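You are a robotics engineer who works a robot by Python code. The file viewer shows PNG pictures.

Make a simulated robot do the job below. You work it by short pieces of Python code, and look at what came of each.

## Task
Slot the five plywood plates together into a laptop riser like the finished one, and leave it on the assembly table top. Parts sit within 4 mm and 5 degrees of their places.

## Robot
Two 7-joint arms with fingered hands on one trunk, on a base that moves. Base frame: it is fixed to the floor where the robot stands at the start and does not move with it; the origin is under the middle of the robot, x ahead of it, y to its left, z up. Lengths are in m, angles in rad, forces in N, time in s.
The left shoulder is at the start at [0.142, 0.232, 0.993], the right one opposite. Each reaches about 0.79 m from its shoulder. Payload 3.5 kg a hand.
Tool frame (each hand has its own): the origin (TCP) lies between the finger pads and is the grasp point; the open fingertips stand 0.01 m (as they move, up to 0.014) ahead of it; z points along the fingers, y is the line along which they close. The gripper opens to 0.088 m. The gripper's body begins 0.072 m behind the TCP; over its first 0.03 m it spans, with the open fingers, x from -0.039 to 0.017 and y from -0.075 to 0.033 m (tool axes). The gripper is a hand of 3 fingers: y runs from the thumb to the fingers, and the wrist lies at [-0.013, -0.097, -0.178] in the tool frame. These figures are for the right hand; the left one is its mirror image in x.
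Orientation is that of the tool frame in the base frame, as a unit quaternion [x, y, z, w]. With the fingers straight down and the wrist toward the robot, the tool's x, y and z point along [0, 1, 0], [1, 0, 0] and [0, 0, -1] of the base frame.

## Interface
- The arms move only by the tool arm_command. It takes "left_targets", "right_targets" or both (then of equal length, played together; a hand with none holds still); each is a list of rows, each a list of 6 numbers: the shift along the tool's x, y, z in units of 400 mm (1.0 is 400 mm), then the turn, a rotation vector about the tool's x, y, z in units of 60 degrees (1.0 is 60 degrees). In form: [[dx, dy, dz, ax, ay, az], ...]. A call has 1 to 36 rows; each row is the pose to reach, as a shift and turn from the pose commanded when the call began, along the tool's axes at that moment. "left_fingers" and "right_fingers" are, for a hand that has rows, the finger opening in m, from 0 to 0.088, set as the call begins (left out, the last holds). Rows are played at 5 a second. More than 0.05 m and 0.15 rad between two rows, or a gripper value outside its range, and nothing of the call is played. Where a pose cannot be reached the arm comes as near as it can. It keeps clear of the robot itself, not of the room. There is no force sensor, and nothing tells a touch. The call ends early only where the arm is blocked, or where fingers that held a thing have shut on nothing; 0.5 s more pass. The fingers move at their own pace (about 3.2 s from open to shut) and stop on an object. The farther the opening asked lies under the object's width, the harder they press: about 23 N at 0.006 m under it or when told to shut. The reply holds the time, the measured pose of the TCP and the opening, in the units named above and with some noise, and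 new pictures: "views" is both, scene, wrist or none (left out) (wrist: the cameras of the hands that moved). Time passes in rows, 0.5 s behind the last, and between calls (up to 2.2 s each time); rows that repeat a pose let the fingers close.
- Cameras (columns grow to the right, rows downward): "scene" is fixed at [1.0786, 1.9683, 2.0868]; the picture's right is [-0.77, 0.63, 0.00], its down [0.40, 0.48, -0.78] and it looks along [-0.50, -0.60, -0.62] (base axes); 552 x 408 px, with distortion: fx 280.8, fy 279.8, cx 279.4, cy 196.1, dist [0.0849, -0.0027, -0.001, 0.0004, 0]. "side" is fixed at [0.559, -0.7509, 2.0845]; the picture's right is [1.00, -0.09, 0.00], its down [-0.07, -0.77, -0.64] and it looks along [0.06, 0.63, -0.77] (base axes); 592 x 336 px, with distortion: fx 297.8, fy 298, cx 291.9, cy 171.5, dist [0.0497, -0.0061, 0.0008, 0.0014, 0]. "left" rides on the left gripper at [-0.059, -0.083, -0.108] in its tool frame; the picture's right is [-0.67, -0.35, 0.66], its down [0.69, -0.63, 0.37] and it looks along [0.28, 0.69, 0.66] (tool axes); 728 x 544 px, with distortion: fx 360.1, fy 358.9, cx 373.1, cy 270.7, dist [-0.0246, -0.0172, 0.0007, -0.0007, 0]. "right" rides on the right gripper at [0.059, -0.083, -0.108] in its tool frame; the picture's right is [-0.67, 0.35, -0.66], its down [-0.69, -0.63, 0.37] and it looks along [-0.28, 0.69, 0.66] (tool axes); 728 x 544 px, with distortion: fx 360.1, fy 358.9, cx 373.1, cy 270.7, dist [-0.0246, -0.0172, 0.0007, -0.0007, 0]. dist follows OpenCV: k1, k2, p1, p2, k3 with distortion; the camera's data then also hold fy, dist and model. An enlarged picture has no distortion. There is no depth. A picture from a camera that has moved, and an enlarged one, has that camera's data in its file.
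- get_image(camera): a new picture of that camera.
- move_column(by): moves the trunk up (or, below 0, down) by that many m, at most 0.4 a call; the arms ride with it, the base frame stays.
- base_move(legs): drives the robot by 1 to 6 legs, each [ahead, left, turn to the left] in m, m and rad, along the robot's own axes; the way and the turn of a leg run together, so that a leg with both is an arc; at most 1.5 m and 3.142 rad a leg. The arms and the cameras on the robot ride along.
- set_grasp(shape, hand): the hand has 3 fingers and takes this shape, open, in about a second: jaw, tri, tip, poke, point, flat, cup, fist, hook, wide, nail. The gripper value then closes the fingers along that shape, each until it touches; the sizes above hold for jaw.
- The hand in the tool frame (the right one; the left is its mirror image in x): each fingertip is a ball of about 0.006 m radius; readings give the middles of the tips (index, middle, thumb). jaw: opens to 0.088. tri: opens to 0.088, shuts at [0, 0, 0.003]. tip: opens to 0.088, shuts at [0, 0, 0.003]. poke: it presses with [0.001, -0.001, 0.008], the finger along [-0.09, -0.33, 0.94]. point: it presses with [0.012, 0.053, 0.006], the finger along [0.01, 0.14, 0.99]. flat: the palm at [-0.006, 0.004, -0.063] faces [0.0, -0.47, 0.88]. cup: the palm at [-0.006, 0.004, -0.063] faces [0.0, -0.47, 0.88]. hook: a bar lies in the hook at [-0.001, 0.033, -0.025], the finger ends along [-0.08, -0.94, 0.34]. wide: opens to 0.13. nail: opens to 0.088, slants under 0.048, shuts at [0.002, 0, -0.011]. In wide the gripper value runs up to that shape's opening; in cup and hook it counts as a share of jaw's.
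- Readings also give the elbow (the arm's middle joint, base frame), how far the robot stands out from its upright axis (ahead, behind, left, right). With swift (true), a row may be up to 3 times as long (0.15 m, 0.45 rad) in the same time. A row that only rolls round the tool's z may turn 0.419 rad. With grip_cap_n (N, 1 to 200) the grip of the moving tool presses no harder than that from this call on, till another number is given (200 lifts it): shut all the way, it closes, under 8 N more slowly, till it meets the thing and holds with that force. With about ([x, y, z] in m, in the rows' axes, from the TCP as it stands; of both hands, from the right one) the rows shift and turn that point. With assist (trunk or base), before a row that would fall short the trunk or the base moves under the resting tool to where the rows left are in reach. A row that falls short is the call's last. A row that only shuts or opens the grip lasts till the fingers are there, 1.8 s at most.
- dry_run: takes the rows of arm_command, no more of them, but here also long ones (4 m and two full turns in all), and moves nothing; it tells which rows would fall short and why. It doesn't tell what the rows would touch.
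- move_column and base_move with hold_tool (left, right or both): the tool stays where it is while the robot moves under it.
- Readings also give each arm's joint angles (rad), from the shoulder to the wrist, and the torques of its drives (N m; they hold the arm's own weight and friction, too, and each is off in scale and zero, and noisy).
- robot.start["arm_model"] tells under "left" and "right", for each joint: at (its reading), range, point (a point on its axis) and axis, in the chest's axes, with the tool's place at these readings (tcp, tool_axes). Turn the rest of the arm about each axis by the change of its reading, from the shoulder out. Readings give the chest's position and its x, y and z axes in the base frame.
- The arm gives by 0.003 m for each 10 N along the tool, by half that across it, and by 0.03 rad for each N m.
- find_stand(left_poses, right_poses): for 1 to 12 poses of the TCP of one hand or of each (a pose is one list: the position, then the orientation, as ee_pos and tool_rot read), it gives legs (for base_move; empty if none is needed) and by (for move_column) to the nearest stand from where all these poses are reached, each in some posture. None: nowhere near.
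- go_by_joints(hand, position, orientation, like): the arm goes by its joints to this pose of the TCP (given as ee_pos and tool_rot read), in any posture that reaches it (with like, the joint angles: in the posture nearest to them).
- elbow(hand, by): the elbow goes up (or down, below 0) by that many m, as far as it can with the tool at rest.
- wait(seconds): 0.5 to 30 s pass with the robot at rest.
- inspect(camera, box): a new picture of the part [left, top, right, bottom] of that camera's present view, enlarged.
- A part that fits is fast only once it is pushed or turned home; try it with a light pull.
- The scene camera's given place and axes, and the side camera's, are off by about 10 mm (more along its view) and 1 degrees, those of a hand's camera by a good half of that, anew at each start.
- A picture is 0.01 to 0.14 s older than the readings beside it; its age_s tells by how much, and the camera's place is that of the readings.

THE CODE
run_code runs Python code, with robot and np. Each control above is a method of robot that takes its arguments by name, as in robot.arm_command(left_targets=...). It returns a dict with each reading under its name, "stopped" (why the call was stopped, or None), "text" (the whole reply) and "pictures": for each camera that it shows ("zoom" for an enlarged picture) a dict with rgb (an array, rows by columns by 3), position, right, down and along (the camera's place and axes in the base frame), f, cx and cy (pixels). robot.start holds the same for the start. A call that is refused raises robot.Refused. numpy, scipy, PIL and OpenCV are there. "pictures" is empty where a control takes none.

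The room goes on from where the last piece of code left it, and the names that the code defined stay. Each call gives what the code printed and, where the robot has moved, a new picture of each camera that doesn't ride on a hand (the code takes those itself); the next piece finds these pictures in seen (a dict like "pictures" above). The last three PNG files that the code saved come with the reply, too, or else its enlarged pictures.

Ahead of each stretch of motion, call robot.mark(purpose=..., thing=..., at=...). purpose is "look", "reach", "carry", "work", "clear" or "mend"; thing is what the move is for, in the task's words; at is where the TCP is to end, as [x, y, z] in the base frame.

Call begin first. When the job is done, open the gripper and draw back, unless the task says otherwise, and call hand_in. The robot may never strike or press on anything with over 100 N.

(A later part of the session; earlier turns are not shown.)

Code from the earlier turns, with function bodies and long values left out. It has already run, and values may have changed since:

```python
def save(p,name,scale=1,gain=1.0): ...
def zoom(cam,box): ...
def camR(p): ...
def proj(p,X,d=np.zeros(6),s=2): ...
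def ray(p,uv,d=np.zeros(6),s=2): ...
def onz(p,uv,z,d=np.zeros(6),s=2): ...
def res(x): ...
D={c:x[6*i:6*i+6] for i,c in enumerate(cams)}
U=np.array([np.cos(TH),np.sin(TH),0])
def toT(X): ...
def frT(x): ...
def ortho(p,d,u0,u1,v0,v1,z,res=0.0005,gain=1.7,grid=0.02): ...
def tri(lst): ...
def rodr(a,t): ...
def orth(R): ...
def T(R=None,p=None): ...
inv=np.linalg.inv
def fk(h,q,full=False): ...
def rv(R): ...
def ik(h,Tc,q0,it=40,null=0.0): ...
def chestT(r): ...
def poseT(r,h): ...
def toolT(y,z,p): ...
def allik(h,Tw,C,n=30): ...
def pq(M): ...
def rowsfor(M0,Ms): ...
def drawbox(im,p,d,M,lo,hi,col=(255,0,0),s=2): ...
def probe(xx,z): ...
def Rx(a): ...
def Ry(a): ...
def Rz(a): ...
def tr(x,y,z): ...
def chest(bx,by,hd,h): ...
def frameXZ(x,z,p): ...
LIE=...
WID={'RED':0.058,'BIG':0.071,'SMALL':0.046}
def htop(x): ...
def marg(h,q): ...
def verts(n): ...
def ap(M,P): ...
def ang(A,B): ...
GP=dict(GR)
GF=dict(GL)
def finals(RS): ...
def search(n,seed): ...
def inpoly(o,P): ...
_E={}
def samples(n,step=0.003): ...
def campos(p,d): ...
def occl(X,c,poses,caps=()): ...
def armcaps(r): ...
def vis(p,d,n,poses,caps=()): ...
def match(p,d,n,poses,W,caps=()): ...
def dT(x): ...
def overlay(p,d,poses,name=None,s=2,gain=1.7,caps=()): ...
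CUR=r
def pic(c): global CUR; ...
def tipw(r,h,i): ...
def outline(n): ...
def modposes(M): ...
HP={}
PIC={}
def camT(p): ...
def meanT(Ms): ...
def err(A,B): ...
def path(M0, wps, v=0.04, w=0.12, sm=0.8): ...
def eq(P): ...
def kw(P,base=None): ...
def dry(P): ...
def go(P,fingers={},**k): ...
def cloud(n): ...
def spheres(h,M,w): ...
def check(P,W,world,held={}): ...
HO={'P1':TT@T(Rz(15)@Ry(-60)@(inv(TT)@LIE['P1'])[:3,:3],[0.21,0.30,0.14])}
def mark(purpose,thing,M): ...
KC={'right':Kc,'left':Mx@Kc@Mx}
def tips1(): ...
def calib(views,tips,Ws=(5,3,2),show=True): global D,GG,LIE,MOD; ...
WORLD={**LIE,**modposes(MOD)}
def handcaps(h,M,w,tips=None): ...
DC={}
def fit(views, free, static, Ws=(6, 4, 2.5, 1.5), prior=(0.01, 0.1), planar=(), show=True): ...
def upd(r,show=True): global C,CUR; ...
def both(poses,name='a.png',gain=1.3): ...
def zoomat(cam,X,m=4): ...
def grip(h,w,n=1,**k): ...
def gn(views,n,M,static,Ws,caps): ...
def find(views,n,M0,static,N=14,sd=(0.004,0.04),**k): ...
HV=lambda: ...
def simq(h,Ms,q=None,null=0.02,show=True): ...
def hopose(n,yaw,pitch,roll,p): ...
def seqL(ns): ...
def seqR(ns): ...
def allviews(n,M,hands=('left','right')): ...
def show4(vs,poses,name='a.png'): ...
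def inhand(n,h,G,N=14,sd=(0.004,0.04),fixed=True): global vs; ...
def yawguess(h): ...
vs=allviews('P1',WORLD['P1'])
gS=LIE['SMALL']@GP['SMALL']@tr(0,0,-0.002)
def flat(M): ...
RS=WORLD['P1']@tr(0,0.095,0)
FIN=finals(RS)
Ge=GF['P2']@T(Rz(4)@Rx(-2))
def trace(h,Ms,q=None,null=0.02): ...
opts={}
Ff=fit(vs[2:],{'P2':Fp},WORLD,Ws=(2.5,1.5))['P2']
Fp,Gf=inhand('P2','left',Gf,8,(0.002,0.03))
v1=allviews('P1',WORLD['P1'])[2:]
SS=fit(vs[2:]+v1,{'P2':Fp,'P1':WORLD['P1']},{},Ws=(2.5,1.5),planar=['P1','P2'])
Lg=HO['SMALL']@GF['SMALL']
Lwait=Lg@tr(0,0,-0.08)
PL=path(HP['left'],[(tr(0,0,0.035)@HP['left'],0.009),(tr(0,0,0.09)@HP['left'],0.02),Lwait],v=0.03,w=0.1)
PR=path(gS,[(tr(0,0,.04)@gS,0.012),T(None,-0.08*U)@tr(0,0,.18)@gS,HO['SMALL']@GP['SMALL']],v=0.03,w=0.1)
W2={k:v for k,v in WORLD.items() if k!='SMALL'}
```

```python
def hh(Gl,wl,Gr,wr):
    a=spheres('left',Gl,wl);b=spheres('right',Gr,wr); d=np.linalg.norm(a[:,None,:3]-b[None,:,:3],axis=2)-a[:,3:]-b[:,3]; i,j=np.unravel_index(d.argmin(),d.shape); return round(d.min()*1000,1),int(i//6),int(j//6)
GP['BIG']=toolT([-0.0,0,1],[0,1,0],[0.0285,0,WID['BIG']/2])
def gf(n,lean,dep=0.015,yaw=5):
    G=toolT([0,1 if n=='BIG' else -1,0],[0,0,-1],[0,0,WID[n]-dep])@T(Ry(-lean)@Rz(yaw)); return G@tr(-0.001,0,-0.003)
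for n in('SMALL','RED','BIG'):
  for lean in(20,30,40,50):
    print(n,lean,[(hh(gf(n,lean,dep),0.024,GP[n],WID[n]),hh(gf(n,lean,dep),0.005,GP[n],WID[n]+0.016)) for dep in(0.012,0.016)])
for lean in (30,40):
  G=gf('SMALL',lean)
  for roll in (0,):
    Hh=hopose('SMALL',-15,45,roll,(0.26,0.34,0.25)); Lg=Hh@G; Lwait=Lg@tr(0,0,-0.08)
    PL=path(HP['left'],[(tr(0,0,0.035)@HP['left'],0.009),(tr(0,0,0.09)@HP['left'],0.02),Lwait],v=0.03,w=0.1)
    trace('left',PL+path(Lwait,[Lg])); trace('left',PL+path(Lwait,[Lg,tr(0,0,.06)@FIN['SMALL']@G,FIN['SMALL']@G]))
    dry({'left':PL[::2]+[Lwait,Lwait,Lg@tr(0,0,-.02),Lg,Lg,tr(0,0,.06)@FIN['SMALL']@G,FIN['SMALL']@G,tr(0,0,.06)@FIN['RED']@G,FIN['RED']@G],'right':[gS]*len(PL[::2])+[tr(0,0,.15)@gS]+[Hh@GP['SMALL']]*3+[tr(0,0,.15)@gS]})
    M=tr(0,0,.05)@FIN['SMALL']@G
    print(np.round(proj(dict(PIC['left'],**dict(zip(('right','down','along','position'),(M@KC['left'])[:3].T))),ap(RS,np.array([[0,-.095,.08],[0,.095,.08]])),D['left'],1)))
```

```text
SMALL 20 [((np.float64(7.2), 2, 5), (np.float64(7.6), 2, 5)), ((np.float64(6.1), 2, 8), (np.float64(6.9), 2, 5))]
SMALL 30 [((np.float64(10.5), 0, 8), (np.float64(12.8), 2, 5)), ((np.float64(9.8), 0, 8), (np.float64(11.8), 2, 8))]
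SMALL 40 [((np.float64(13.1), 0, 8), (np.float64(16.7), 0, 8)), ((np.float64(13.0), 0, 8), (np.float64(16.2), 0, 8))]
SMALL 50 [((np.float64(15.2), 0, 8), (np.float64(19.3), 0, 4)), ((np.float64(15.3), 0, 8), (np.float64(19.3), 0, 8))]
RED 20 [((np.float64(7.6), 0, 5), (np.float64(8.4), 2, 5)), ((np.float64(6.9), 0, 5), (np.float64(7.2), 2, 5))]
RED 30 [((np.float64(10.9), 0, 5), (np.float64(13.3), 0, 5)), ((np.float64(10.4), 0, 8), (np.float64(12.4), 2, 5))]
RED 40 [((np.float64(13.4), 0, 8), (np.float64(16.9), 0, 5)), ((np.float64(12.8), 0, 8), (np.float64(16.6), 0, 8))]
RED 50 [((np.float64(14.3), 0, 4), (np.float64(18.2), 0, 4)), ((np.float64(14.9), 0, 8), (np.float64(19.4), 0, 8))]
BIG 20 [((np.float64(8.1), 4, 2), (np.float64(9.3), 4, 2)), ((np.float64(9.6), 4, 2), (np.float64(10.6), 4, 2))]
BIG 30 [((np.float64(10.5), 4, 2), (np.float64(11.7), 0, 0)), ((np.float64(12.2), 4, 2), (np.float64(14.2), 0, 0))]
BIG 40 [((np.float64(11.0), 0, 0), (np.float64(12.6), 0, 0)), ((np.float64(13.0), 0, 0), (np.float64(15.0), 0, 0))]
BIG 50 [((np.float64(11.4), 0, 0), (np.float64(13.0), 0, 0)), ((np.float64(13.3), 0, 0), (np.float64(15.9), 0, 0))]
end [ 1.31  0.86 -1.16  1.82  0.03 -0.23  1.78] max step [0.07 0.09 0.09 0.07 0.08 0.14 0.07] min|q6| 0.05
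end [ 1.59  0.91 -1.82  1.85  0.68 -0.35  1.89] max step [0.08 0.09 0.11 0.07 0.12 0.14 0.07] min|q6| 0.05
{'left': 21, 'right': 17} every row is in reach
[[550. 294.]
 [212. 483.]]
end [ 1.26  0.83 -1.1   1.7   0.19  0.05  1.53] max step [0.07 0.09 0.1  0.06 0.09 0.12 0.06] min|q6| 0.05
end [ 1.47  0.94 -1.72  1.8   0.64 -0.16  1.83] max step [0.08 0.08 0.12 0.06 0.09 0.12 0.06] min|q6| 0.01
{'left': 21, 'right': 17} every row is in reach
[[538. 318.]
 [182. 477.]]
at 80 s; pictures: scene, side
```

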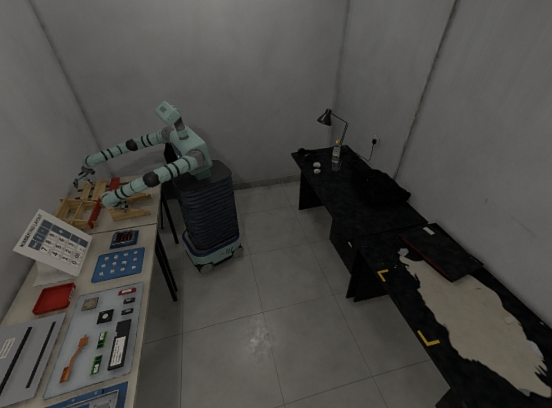

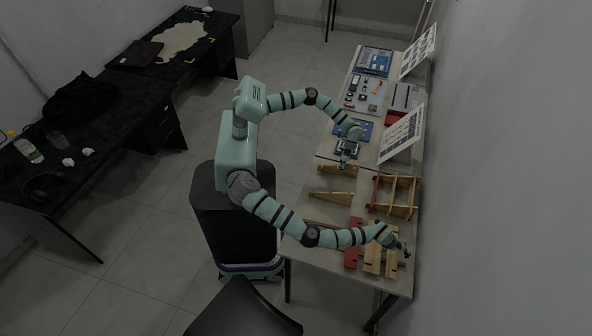

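```python
for n in('SMALL','RED','BIG'): GF[n]=gf(n,27,0.015)
HO['SMALL']=hopose('SMALL',-5,48,0,(0.25,0.34,0.25))
Lg=HO['SMALL']@GF['SMALL']; Lwait=Lg@tr(0,0,-0.08)
PL=path(HP['left'],[(tr(0,0,0.035)@HP['left'],0.009),(tr(0,0,0.09)@HP['left'],0.02),Lwait],v=0.03,w=0.1)
gS=LIE['SMALL']@GP['SMALL']@tr(0,0,-0.0025)
PR=path(HP['right'],[(tr(0,0,0.02)@gS,0.002),(gS,0.006)])
P={'left':PL,'right':[HP['right']]*(len(PL)-len(PR))+PR}; check(P,dict(left=0.036,right=0.058),WORLD); assert dry(P)
mark('reach','narrow cross plate',gS)
go(P,dict(left=0.04,right=0.058))
print(ap(inv(LIE['SMALL'])@HP['right'],CUR['right_fingertips'])*1000)
def sides(show=True):
    global vs
    X=np.vstack([ap(WORLD[n],verts(n)) for n in('P1','P2')]); vs=[(zoomat(c,X),c) for c in('side','scene')]
    S=fit(vs,{n:WORLD[n] for n in('P1','P2')},{k:v for k,v in WORLD.items() if k not in('P1','P2')},Ws=(4,2.5,1.5),planar=['P1','P2'])
    d=inv(flat(S['P1']))@flat(S['P2']); print('P2 in P1',np.round(d[:3,3]*1000,2),np.degrees(d[1,0]).round(2)); return {n:flat(S[n]) for n in S}
SS=sides()
show4(HV()+vs,WORLD)
```

```text
{'left-P2': (9, 0), 'right-table': (8, 24), 'right-BIG': (4, 22), 'right-SMALL': (3, 22)}
{'left': 25, 'right': 25} every row is in reach
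left [201.6 412.  311.6] w 0.0377 q [ 1.66  1.17 -1.43  2.23  0.18 -0.7   2.21] tips [[-0.0053, 0.0259, 0.0042], [0.009, 0.0267, 0.0034], [-0.0004, -0.0262, 0.0031]] elb [-0.12  0.76  0.41] read-vis [-1.  -0.2  0.2]
right [505.1 102.8  22.7] w 0.0595 q [ 1.14  0.78 -0.86  0.74  1.23 -0.95  0.69] tips [[0.0056, 0.0348, 0.0035], [-0.0096, 0.0348, 0.0029], [0.0005, -0.0363, 0.003]] elb [ 0.13 -0.    0.26] read-vis [1.5 1.5 1.3]
t 85.6 stopped None chest [0.4145, 0.1832, 1.1441]
left err [ 0.9 -0.1  0.3] [ 0.06  0.03 -0.06]
right err [ 0.7 -3.6 -0.1] [ 0.05 -0.07  0.07]
[[-25.9618   1.0794 -11.8868]
 [-41.1036   0.4919 -13.2212]
 [-37.2877   0.6811  58.491 ]]
P1 shift [-0. -0.  0.] [-0.01 -0.01  0.03] sd [0.07 0.09 0.09] [0.05 0.04 0.08] [('side', 344, 0.15), ('scene', 371, 0.15)]
P2 shift [-0.1  0.  -0.1] [-0.01  0.01  0.01] sd [0.07 0.1  0.09] [0.05 0.04 0.08] [('side', 344, 0.13), ('scene', 362, 0.19)]
P2 in P1 [  0.58 189.67   0.  ] 0.02
at 86 s; pictures: scene, side, a.png
```

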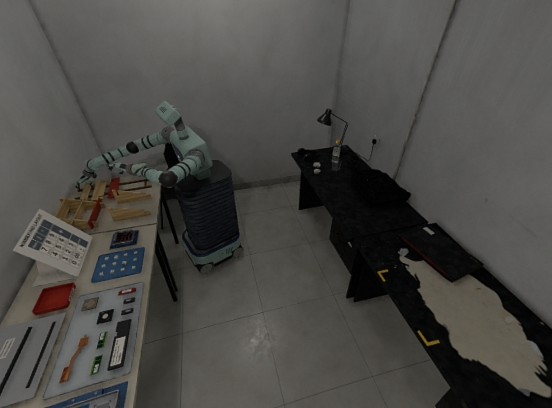

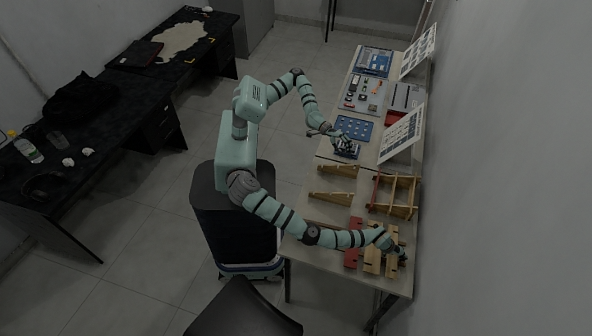

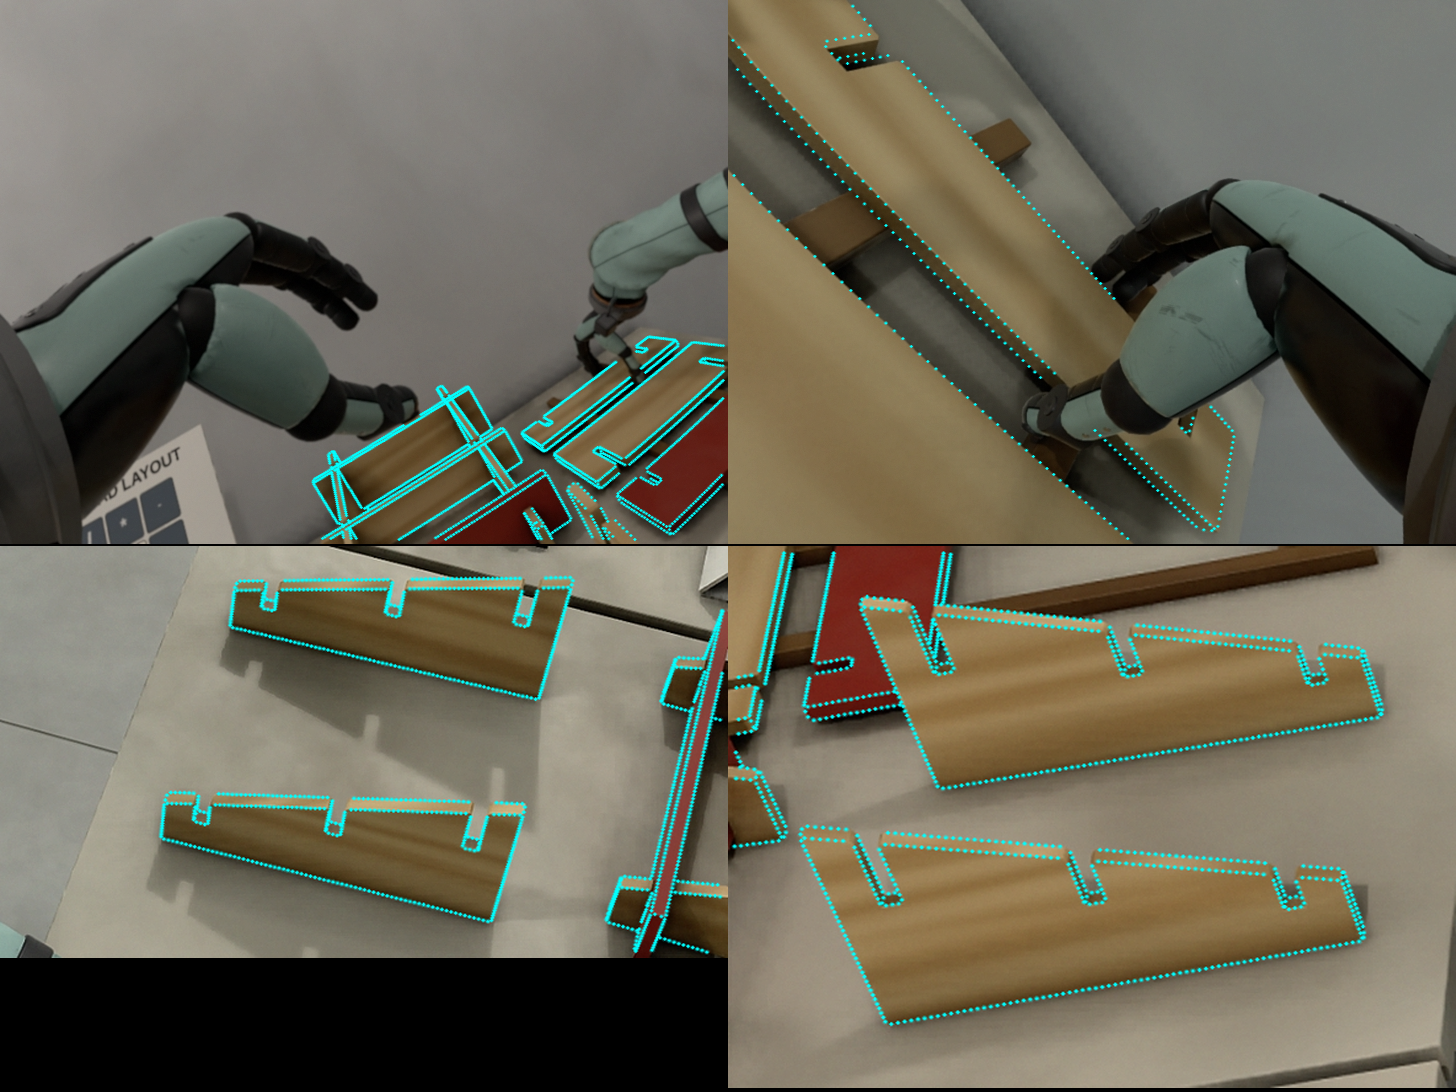

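```python
WORLD.update(SS); RS=meanT([WORLD['P1'],WORLD['P2']]); FIN=finals(RS)
def relocate(h,n):
    F=find([(PIC[h],h)],n,LIE[n],{},N=10,sd=(0.003,0.005),prior=(0.01,0.003)); G=inv(F)@HP[h]
    print('tips on plate',np.round(ap(G,CUR[h+'_fingertips'])*1000,1).tolist()); return G
WORLD.pop('SMALL')
G=relocate('right','SMALL'); tp=ap(G,CUR['right_fingertips'])
assert np.abs(tp[:,1]).max()<0.0025 and tp[:,0].min()>-0.0405
grip('right',0.036,grip_cap_n=16)
Fp,Gp=inhand('SMALL','right',G)
show4(vs,{'SMALL':Fp})
```

```text
scores [190, 190, 189, 189, 189, 189, 189, 173, 116, 37]
SMALL shift [ 0.7 -0.5  0.6] [-0.01 -0.    0.01] sd [0.87 0.82 0.81] [0.15 0.09 0.13] [('right', 233, 0.25)]
SMALL from expected [ 1.5 -2.2 -0.3] [-0.33 -0.31 -0.18]
tips on plate [[-24.2, 0.4, -11.2], [-39.3, -0.1, -12.5], [-35.7, -0.3, 59.2]]
left [201.8 412.  311.6] w 0.0377 q [ 1.66  1.17 -1.43  2.23  0.18 -0.7   2.21] tips [[-0.0053, 0.0259, 0.0042], [0.009, 0.0267, 0.0034], [-0.0004, -0.0262, 0.0031]] elb [-0.12  0.76  0.41] read-vis [-1.1 -0.1  0.1]
right [505.2 102.7  23.1] w 0.0395 q [ 1.14  0.78 -0.86  0.74  1.23 -0.95  0.69] tips [[0.0051, 0.0274, 0.003], [-0.0093, 0.0255, 0.0032], [0.0002, -0.0272, 0.0025]] elb [ 0.13 -0.    0.26] read-vis [1.5 1.9 0.9]
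t 86.9 stopped None chest [0.4147, 0.1832, 1.1441]
scores [595, 592, 592, 591, 591, 583, 582, 581, 508, 507, 507, 507, 336, 196]
SMALL shift [-0.1  0.1 -0.4] [-0.   0.2  0. ] sd [0.15 0.19 0.12] [0.23 0.07 0.09] [('left', 286, 0.17), ('right', 192, 0.22), ('side', 198, 0.14), ('scene', 191, 0.65)]
SMALL from expected [-0.   2.6 -0.3] [0.34 0.92 1.09]
in hand rot [-0.68 -0.04  0.84] pos [-34.8  -2.5  23.4] tips [[-27.8, 0.2, -3.6], [-42.3, 0.4, -2.7], [-36.6, 0.4, 50.5]]
at 87 s; pictures: scene, side, a.png
```

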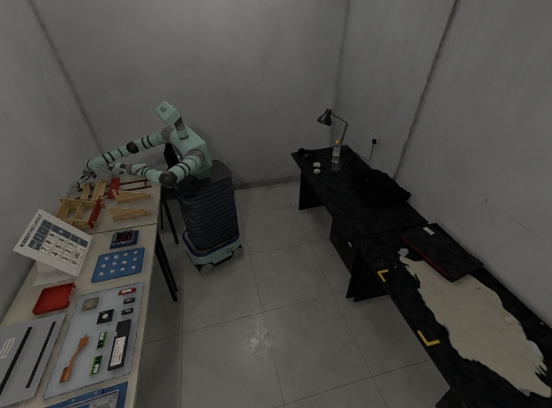

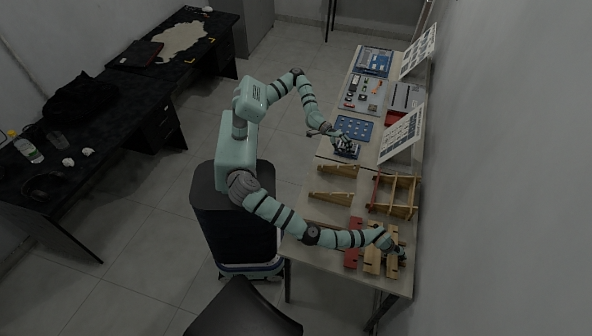

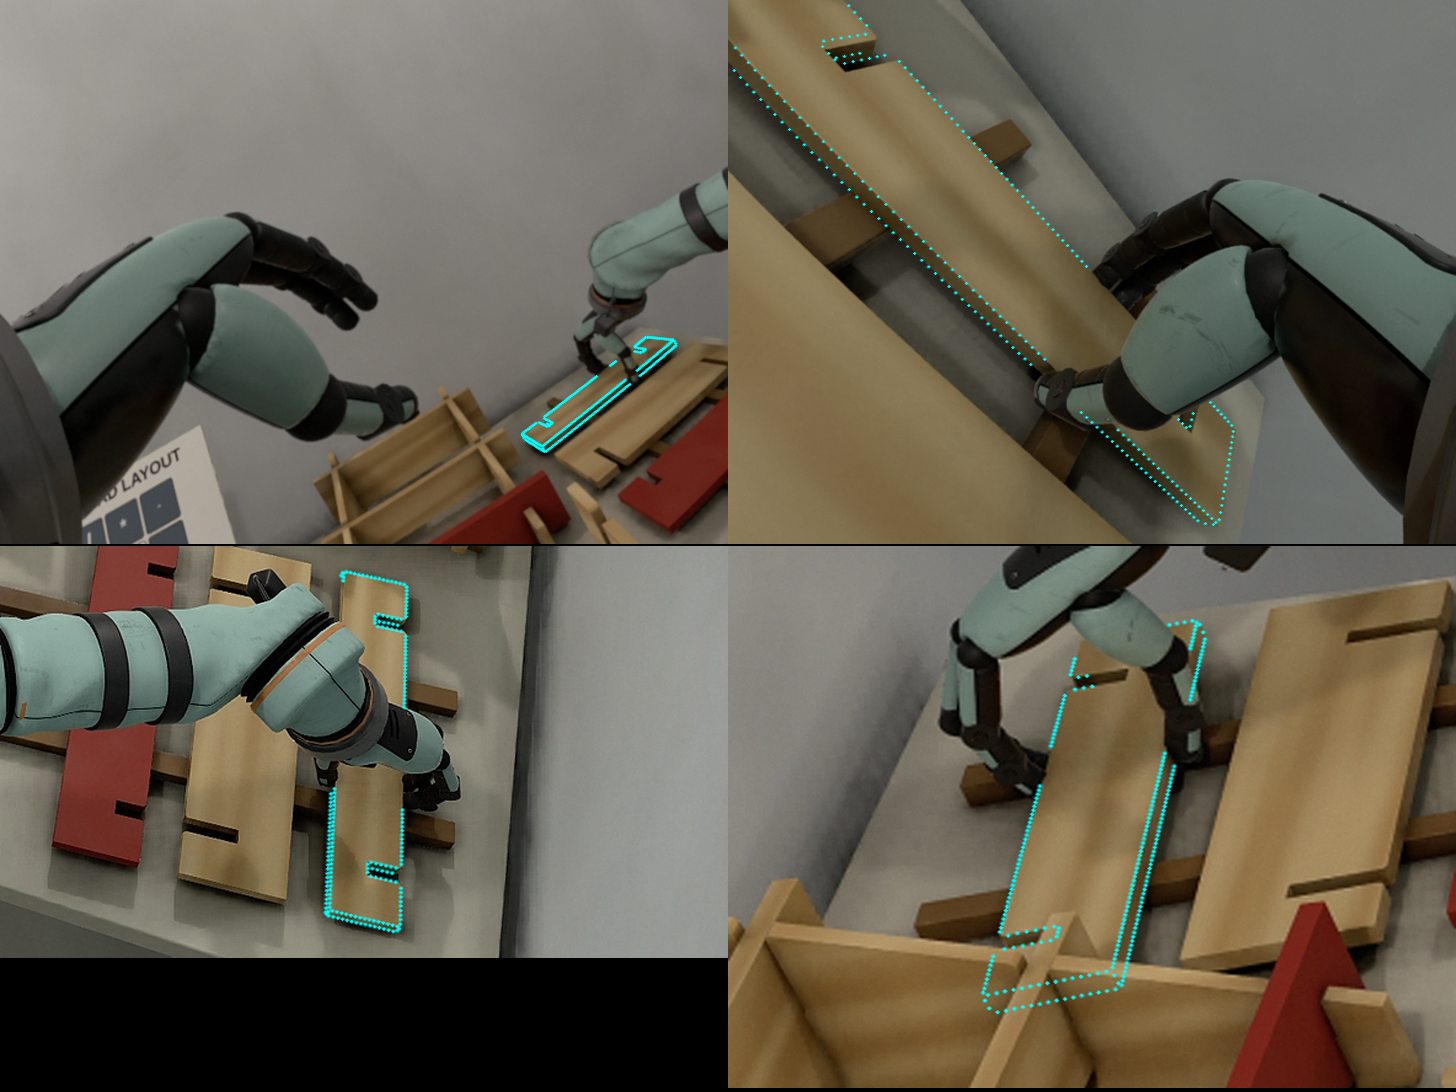

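```python
Z=zoomat('right',ap(Fp,np.array([[.07,-.005,-.01],[.12,-.005,-.01],[.07,-.005,.05],[.12,-.005,.05]])))
overlay(Z,DC['right'],{'SMALL':Fp},'a.png',s=2)
Z2_=zoomat('right',ap(Fp,np.array([[-.07,-.005,-.01],[-.135,-.005,-.01],[-.07,-.005,.05],[-.135,-.005,.05]])))
overlay(Z2_,DC['right'],{'SMALL':Fp},'b.png',s=1)
```

```text
at 87 s; pictures: a.png, b.png
```

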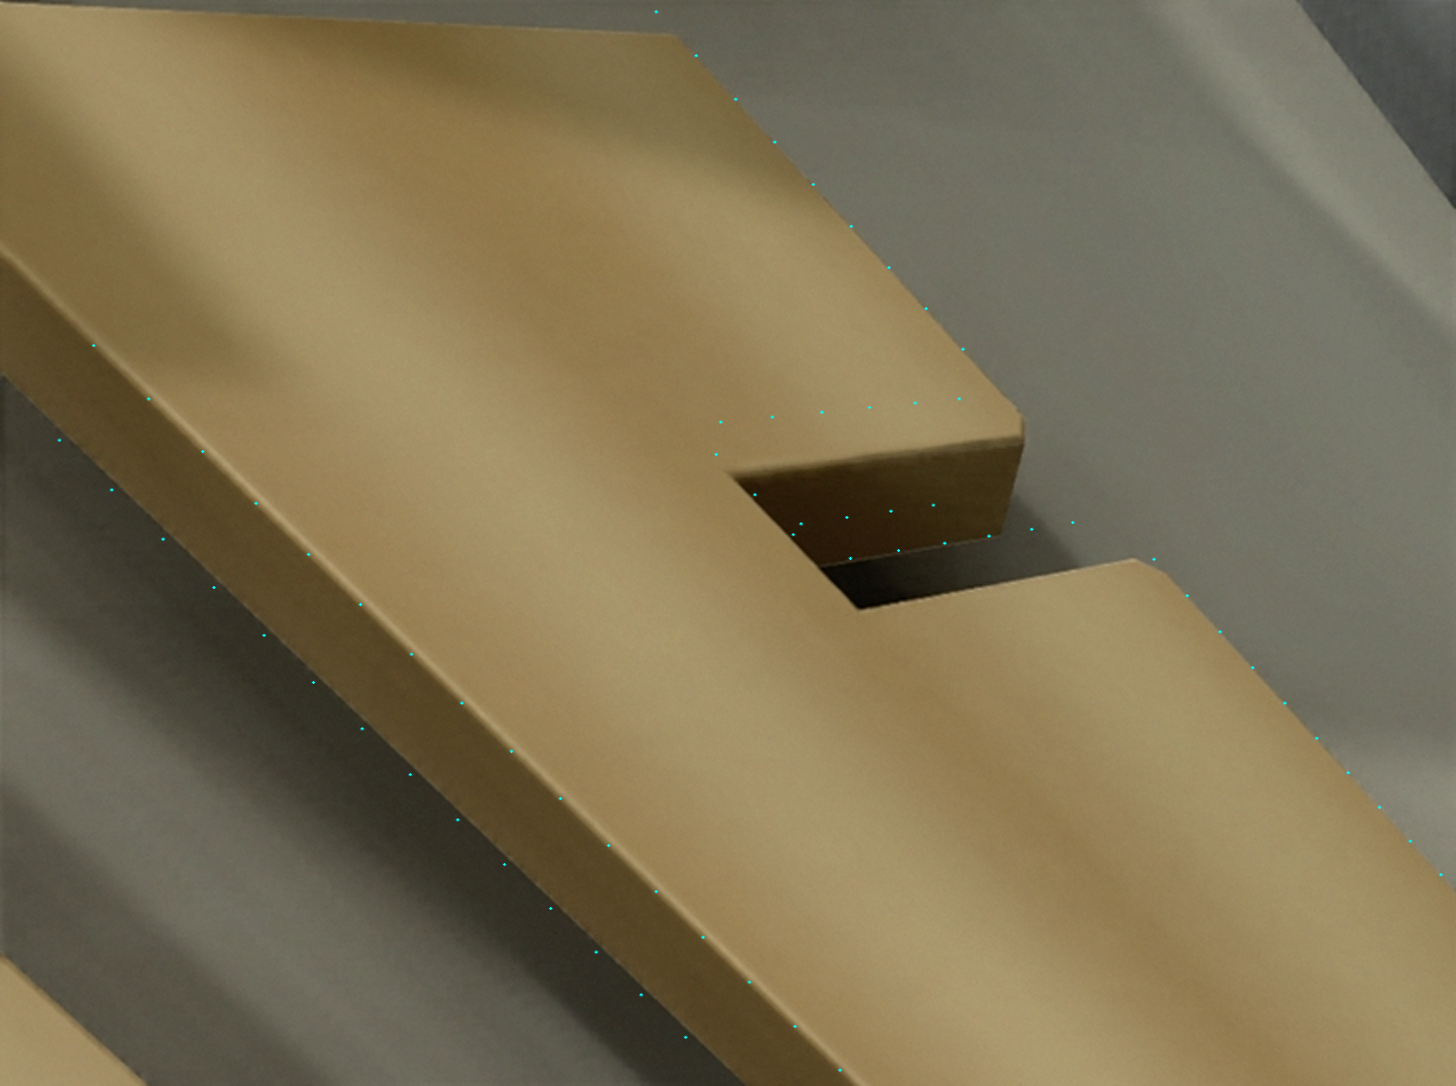

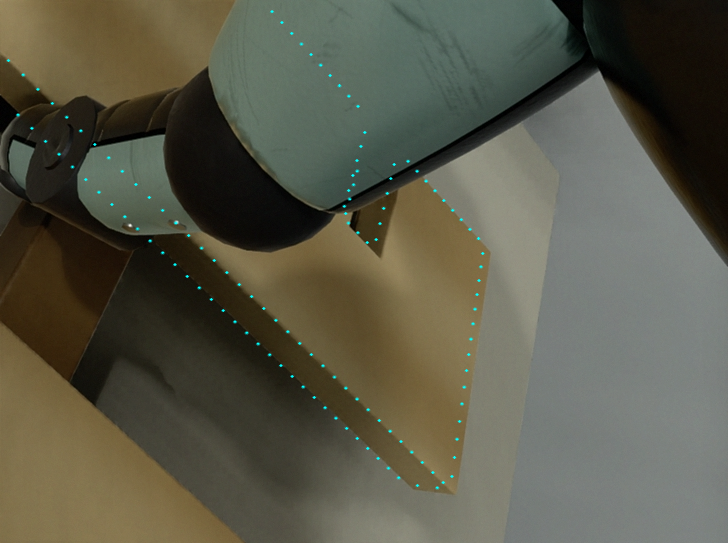

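```python
_E.clear()
def samples(n,step=0.003):
    if n in _E: return _E[n]
    o=outline(n); N=len(o); S=[]; t=0.0045; nr=[]
    for i in range(N):
        d=o[(i+1)%N]-o[i]; d=d/np.linalg.norm(d); nr.append(np.array([d[1],0,-d[0]]))
    for i in range(N):
        a,b=o[i],o[(i+1)%N]; L=np.linalg.norm(b-a); d=(b-a)/L
        if L>0.005:
            k=max(2,int(L/(0.0014 if L<0.075 else 0.004)))
            for s in np.linspace(0.0015,L-0.0015,k):
                for sg in(-1,1):
                    p=a+d*s; S.append(np.r_[p[0],sg*t,p[1],d[0],0,d[1],0,sg,0,nr[i]])
            if np.linalg.norm(a-o[i-1])>0.005:
                for y in(-0.0025,0,0.0025): S.append(np.r_[a[0],y,a[1],0,1,0,nr[i-1],nr[i]])
    _E[n]=np.array(S); return _E[n]
LIE['SMALL']=Fp@tr(-0.003,0,0); Gp=relocate('right','SMALL'); HP['right']=Fp@Gp
h0=HP['right']
P={'right':path(h0,[(tr(0,0,.04)@h0,0.012),T(None,-0.09*U)@tr(0,0,.18)@h0,HO['SMALL']@Gp],v=0.03,w=0.1)}
check(P,dict(left=0.04,right=0.046),WORLD,{'right':('SMALL',Gp)}); assert dry(P)
mark('carry','narrow cross plate',HO['SMALL']@Gp)
go(P)
Fp,Gp=inhand('SMALL','right',Gp,20,(0.003,0.06))
show4(vs,{'SMALL':Fp})
```

```text
scores [207, 206, 206, 206, 206, 206, 206, 135, 102, 70]
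SMALL shift [ 0.5 -0.3  1.2] [0.02 0.   0.01] sd [0.85 0.81 0.81] [0.14 0.1  0.12] [('right', 251, 0.21)]
SMALL from expected [1.2 0.3 0.6] [-0.18 -0.46 -0.14]
tips on plate [[-25.4, -0.2, -3.0], [-39.9, 0.0, -2.2], [-34.3, -0.5, 51.1]]
{'*SMALL-left': (50, 20), 'hands': (48, 20), 'right-table': (10, 0), 'right-BIG': (10, 0), '*SMALL-table': (14, 0), '*SMALL-BIG': (24, 1), '*SMALL-MSMALL': (36, 4), '*SMALL-MBIG': (38, 2)}
{'right': 21} every row is in reach
left [201.7 412.3 311. ] w 0.0377 q [ 1.66  1.17 -1.43  2.23  0.18 -0.7   2.21] tips [[-0.0053, 0.0259, 0.0042], [0.009, 0.0267, 0.0034], [-0.0004, -0.0262, 0.0031]] elb [-0.12  0.76  0.41] read-vis [-0.9  0.1  1.8]
right [249.8 340.3 251.3] w 0.0396 q [ 1.71  0.72 -1.18  1.18  2.57 -2.16  1.93] tips [[0.0051, 0.0274, 0.003], [-0.0093, 0.0255, 0.0032], [0.0002, -0.0272, 0.0025]] elb [0.16 0.07 0.4 ] read-vis [ 0.9  1.1 -0.7]
t 92.1 stopped None chest [0.4161, 0.1847, 1.1452]
right err [-1.7  2.  -1.5] [-0.26 -0.46 -0.25]
scores [580, 580, 580, 580, 579, 578, 249, 228, 217, 216, 173, 162, 151, 142, 137, 127, 118, 117, 117, 74]
SMALL shift [-0.  -0.  -0.1] [ 0.02 -0.09 -0.01] sd [0.14 0.08 0.15] [0.12 0.05 0.03] [('left', 313, 0.32), ('right', 265, 0.32), ('side', 42, 0.32), ('scene', 248, 0.17)]
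SMALL from expected [-1.6  0.2 -1. ] [-2.09  0.13  2.58]
in hand rot [-0.47  3.47  0.92] pos [-32.7  -3.1  23.8] tips [[-25.5, -0.6, -3.2], [-39.9, 0.5, -2.3], [-34.2, -0.4, 51.0]]
at 92 s; pictures: scene, side, a.png
```

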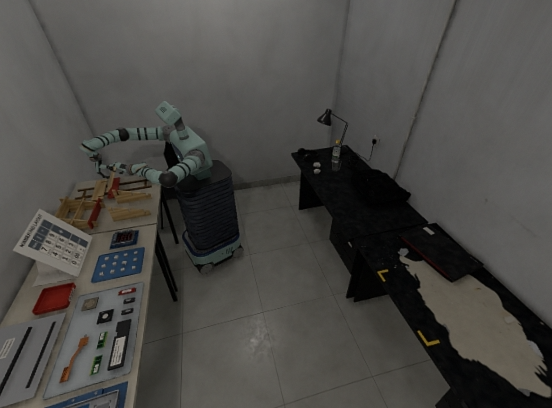

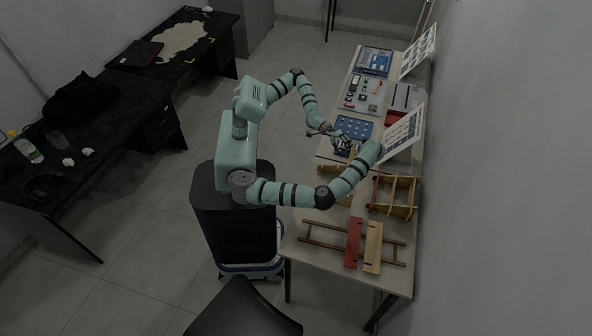

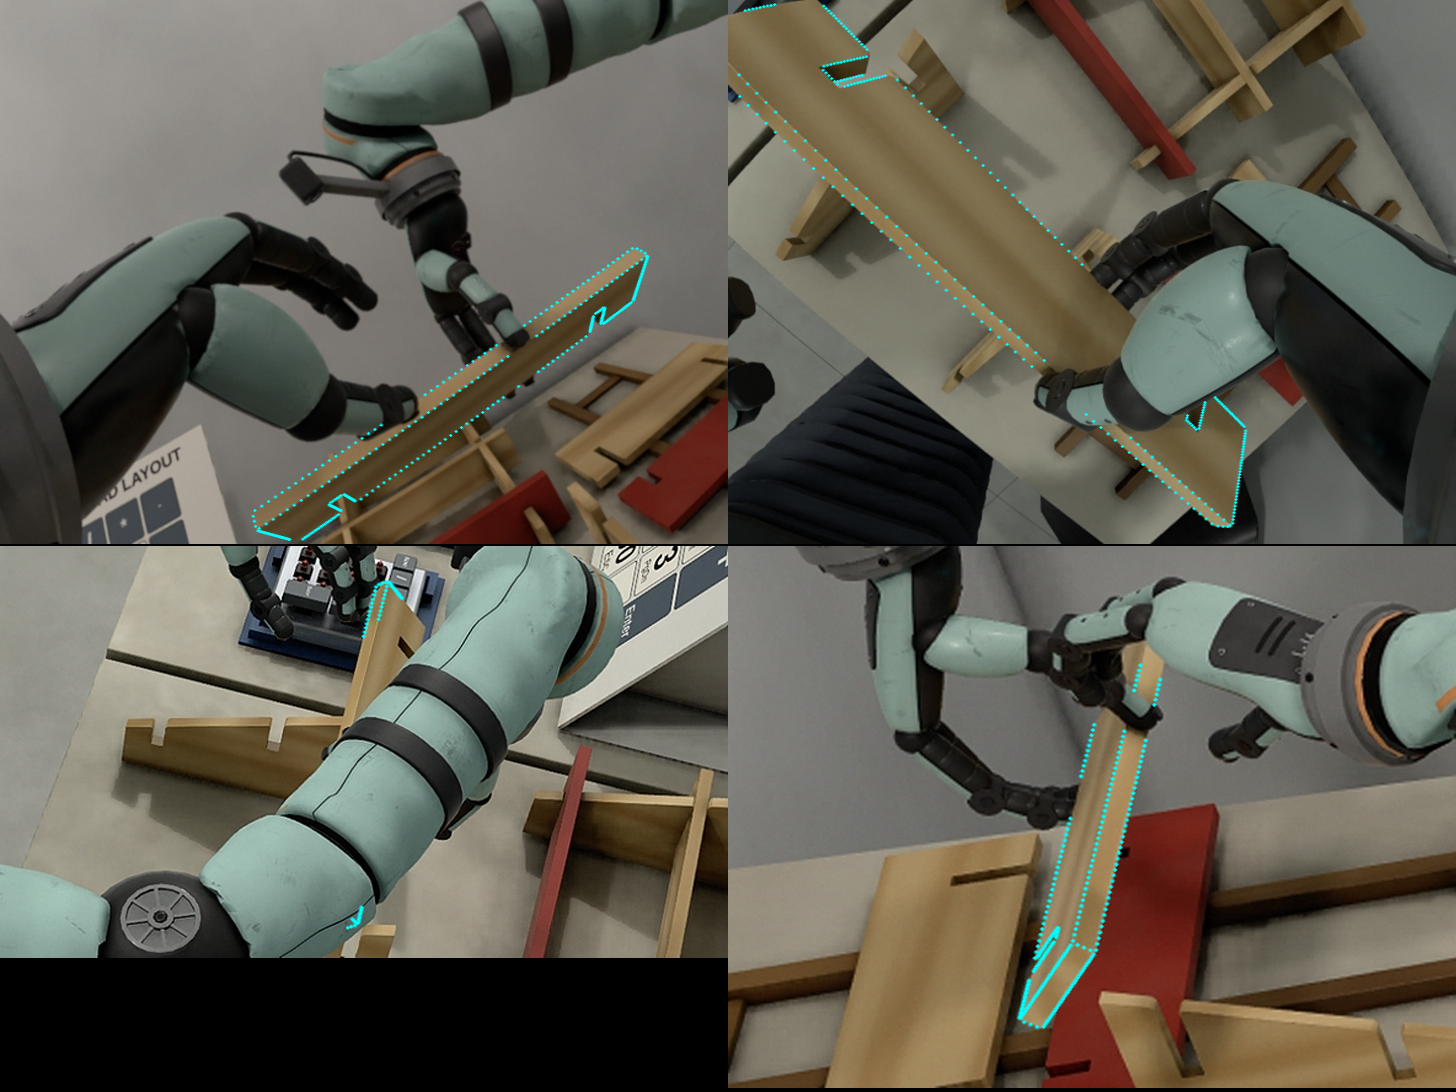

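```python
def takeover(n,thing):
    global Fp,Gf
    g=Fp@GF[n]@tr(0,0.001,0)
    P={'left':path(HP['left'],[(g@tr(0,0,-0.035),0.018),(g,0.014)])}
    check(P,dict(left=0.024,right=WID[n]),WORLD,{'right':(n,Gp)})
    assert dry(P)
    mark('reach',thing,g)
    go(P,dict(left=0.024),grip_cap_n=8)
    Fp=find(HV(),n,Fp,WORLD,N=4,sd=(0.002,0.02)); Gf=inv(Fp)@HP['left']; print(Gf)
    if abs(Gf[1,3]-(GF[n]@tr(0,0.001,0))[1,3])<0.0025:
        grip('left',0.0,grip_cap_n=8)
        Fp,Gf=inhand(n,'left',Gf,8,(0.002,0.03))
        print(ap(inv(Fp)@HP['right'],CUR['right_fingertips'])*1000)
    show4(vs,{n:Fp})
takeover('SMALL','narrow cross plate')
```

```text
{'*SMALL-left': (4, 5), 'hands': (13, 7)}
{'left': 8} every row is in reach
left [243.2 373.1 255.7] w 0.0232 q [ 1.52  0.91 -1.41  2.06  0.06 -0.83  2.28] tips [[-0.0054, 0.017, 0.0038], [0.0083, 0.0179, 0.0035], [0.0006, -0.0186, 0.0028]] elb [-0.06  0.73  0.36] read-vis [-1.   0.1  0.8]
right [250.  340.1 251.2] w 0.0396 q [ 1.72  0.72 -1.18  1.18  2.57 -2.16  1.94] tips [[0.0051, 0.0274, 0.003], [-0.0093, 0.0255, 0.0032], [0.0002, -0.0272, 0.0025]] elb [0.16 0.07 0.4 ] read-vis [ 0.9  1.1 -0.7]
t 94.6 stopped None chest [0.416, 0.1843, 1.1435]
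left err [ 0.6 -1.  -0.6] [0.08 0.17 0.3 ]
scores [325, 324, 324, 323]
SMALL shift [ 0.1 -0.  -0. ] [0.02 0.06 0.01] sd [0.15 0.18 0.16] [0.16 0.05 0.04] [('left', 267, 0.19), ('right', 232, 0.37)]
SMALL from expected [ 0.5 -0.1  0.1] [ 0.04 -0.53  0.11]
[[ 0.8891 -0.0751 -0.4516 -0.0003]
 [-0.0795 -0.9968  0.0092 -0.0006]
 [-0.4508  0.0277 -0.8922  0.0338]
 [ 0.      0.      0.      1.    ]]
left [243.3 373.1 255.8] w 0.0034 q [ 1.52  0.91 -1.41  2.06  0.06 -0.83  2.28] tips [[-0.0048, 0.0063, 0.0047], [0.0087, 0.0073, 0.0029], [0.0001, -0.0098, 0.0035]] elb [-0.06  0.73  0.36] read-vis [-1.   0.1  0.8]
right [249.7 340.2 251.2] w 0.0396 q [ 1.72  0.72 -1.18  1.18  2.57 -2.16  1.94] tips [[0.0051, 0.0274, 0.003], [-0.0093, 0.0255, 0.0032], [0.0002, -0.0272, 0.0025]] elb [0.16 0.07 0.4 ] read-vis [ 0.9  1.2 -0.7]
t 96.1 stopped None chest [0.416, 0.1843, 1.1435]
scores [534, 534, 534, 533, 533, 532, 532, 518]
SMALL shift [ 0.   0.1 -0.1] [ 0.02  0.02 -0.  ] sd [0.14 0.07 0.14] [0.13 0.05 0.03] [('left', 279, 0.33), ('right', 227, 0.37), ('side', 40, 0.42), ('scene', 266, 0.24)]
SMALL from expected [-0.8  0.1 -0.1] [ 0.32  0.15 -0.31]
in hand rot [ 0.14  0.14 -0.74] pos [-0.5 -0.8 33.7] tips [[-7.3, -6.8, 31.9], [5.4, -8.8, 27.4], [-1.3, 8.9, 30.2]]
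[[-25.5338  -0.4964  -3.2592]
 [-39.9973   0.4901  -2.3417]
 [-34.1537  -0.6462  50.8804]]
at 96 s; pictures: scene, side, a.png
```

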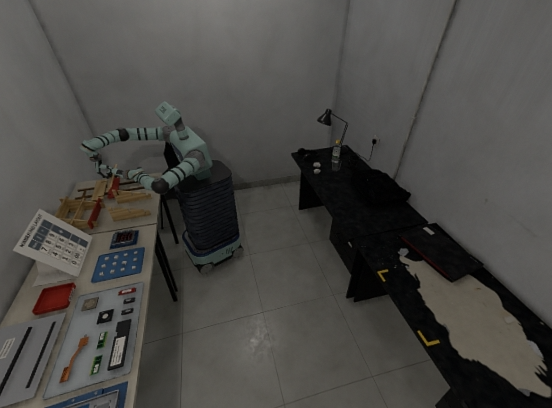

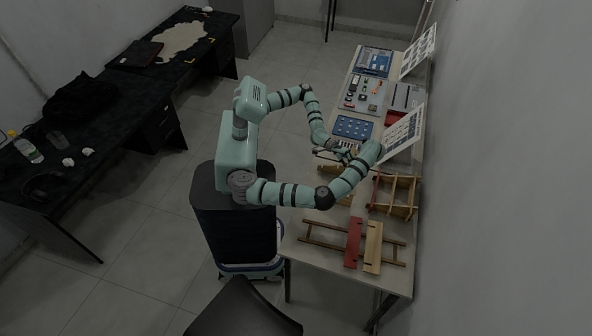

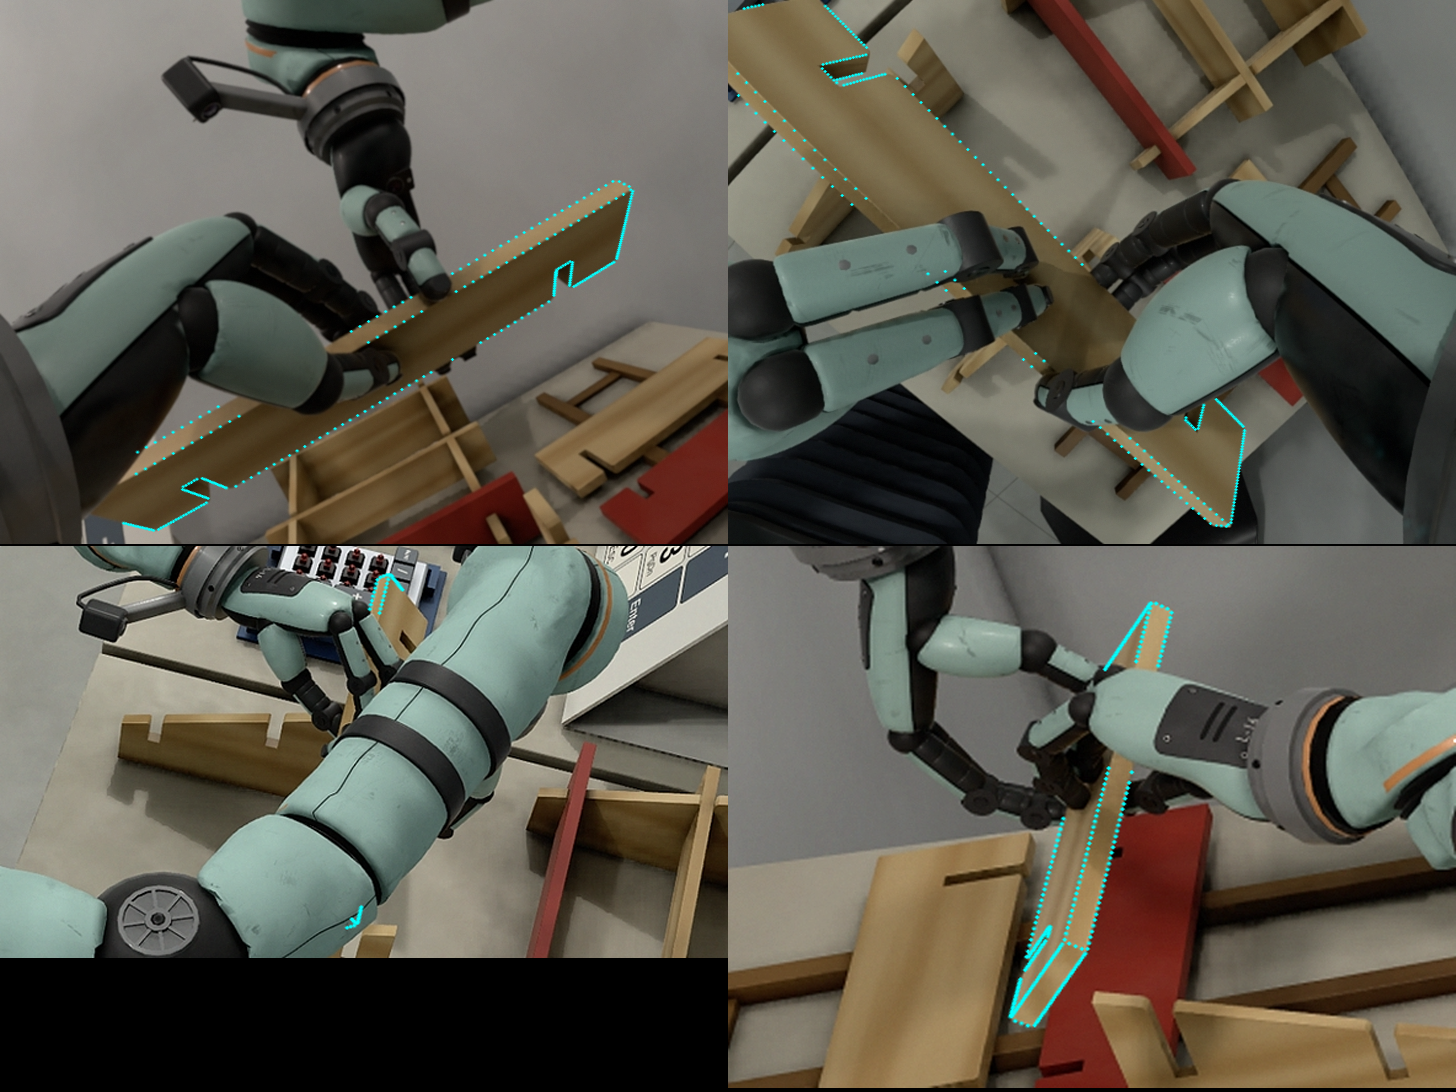

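```python
gB=LIE['BIG']@GP['BIG']@tr(0,0,-0.002)
def letgo(n,gnext,thing):
    global Fp,Gf
    h0=HP['right']
    PR=[h0]*3+path(h0,[(h0@tr(-0.01,0,-0.025),0.01),h0@tr(-0.09,0,-0.05),tr(0,0,0.12)@gnext,(tr(0,0,0.035)@gnext,0.02)],v=0.03)
    P={'right':PR}
    for w in (WID[n]+0.012,0.088): check(P,dict(left=0.005,right=w),WORLD,{'left':(n,Gf)})
    assert dry(P)
    mark('clear',thing,PR[-1])
    go(P,dict(right=0.088))
    Fp,Gf=inhand(n,'left',Gf,24,(0.003,0.08))
letgo('SMALL',gB,'narrow cross plate')
Ge=meanT([Gf,GF['SMALL']]); Ge[:3,3]=Gf[:3,3]
pre=tr(0,0,0.075)@FIN['SMALL']@Ge
P={'left':path(HP['left'],[tr(0,0,0.04)@pre,(pre,0.012)],v=0.022,w=0.08)}
check(P,dict(left=0.005,right=0.088),WORLD,{'left':('SMALL',Gf)}); trace('left',P['left']+[FIN['SMALL']@Ge]); dry(P)
show4(vs,{'SMALL':Fp})
```

```text
{'*SMALL-right': (3, 3), 'hands': (13, 0), 'right-table': (43, 23), 'right-RED': (32, 23), 'right-BIG': (22, 23)}
{'*SMALL-right': (17, 0), 'hands': (13, 0), 'right-table': (43, 23), 'right-RED': (24, 23), 'right-BIG': (25, 23)}
{'right': 24} every row is in reach
left [244.1 372.5 256. ] w 0.0019 q [ 1.52  0.91 -1.41  2.05  0.06 -0.83  2.27] tips [[-0.0048, 0.0063, 0.0047], [0.0097, 0.0073, 0.0027], [0.0001, -0.0098, 0.0035]] elb [-0.06  0.73  0.36] read-vis [ 0.6 -0.4  1.6]
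right [421.9 108.7  56. ] w 0.0801 q [ 1.    1.06 -0.88  1.44  1.15 -1.26  1.31] tips [[0.004, 0.0503, 0.0013], [-0.0087, 0.0494, 0.0032], [0.0002, -0.0497, 0.0013]] elb [ 0.1  -0.09  0.27] read-vis [-0.1 -0.9  0.1]
t 103.5 stopped None chest [0.4163, 0.1839, 1.1428]
right err [ 0.9 -0.  -1.3] [-0.09  0.26 -0.09]
scores [639, 638, 638, 638, 638, 638, 637, 637, 293, 267, 265, 235, 214, 214, 207, 170, 167, 158, 156, 149, 128, 127, 118, 97]
SMALL shift [ 0.1  0.1 -0.4] [ 0.03  0.07 -0.05] sd [0.14 0.07 0.14] [0.13 0.06 0.03] [('left', 289, 0.26), ('side', 349, 0.16), ('scene', 256, 0.34)]
SMALL from expected [-0.1  0.8 -0.5] [ 2.45 -0.72 -1.33]
in hand rot [-0.72 -0.69 -3.34] pos [-0.9 -1.2 34. ] tips [[-7.4, -7.5, 32.2], [6.3, -8.9, 27.3], [-2.2, 8.5, 30.6]]
{'right-table': (41, 0), 'right-RED': (23, 0), 'right-BIG': (23, 0), '*SMALL-P1': (22, 15), '*SMALL-P2': (22, 15)}
end [ 1.62  0.89 -1.82  1.87  0.72 -0.45  1.94] max step [0.26 0.07 0.1  0.09 0.22 0.07 0.07] min|q6| 0.36
{'left': 16} every row is in reach
at 107 s; pictures: scene, side, a.png
```

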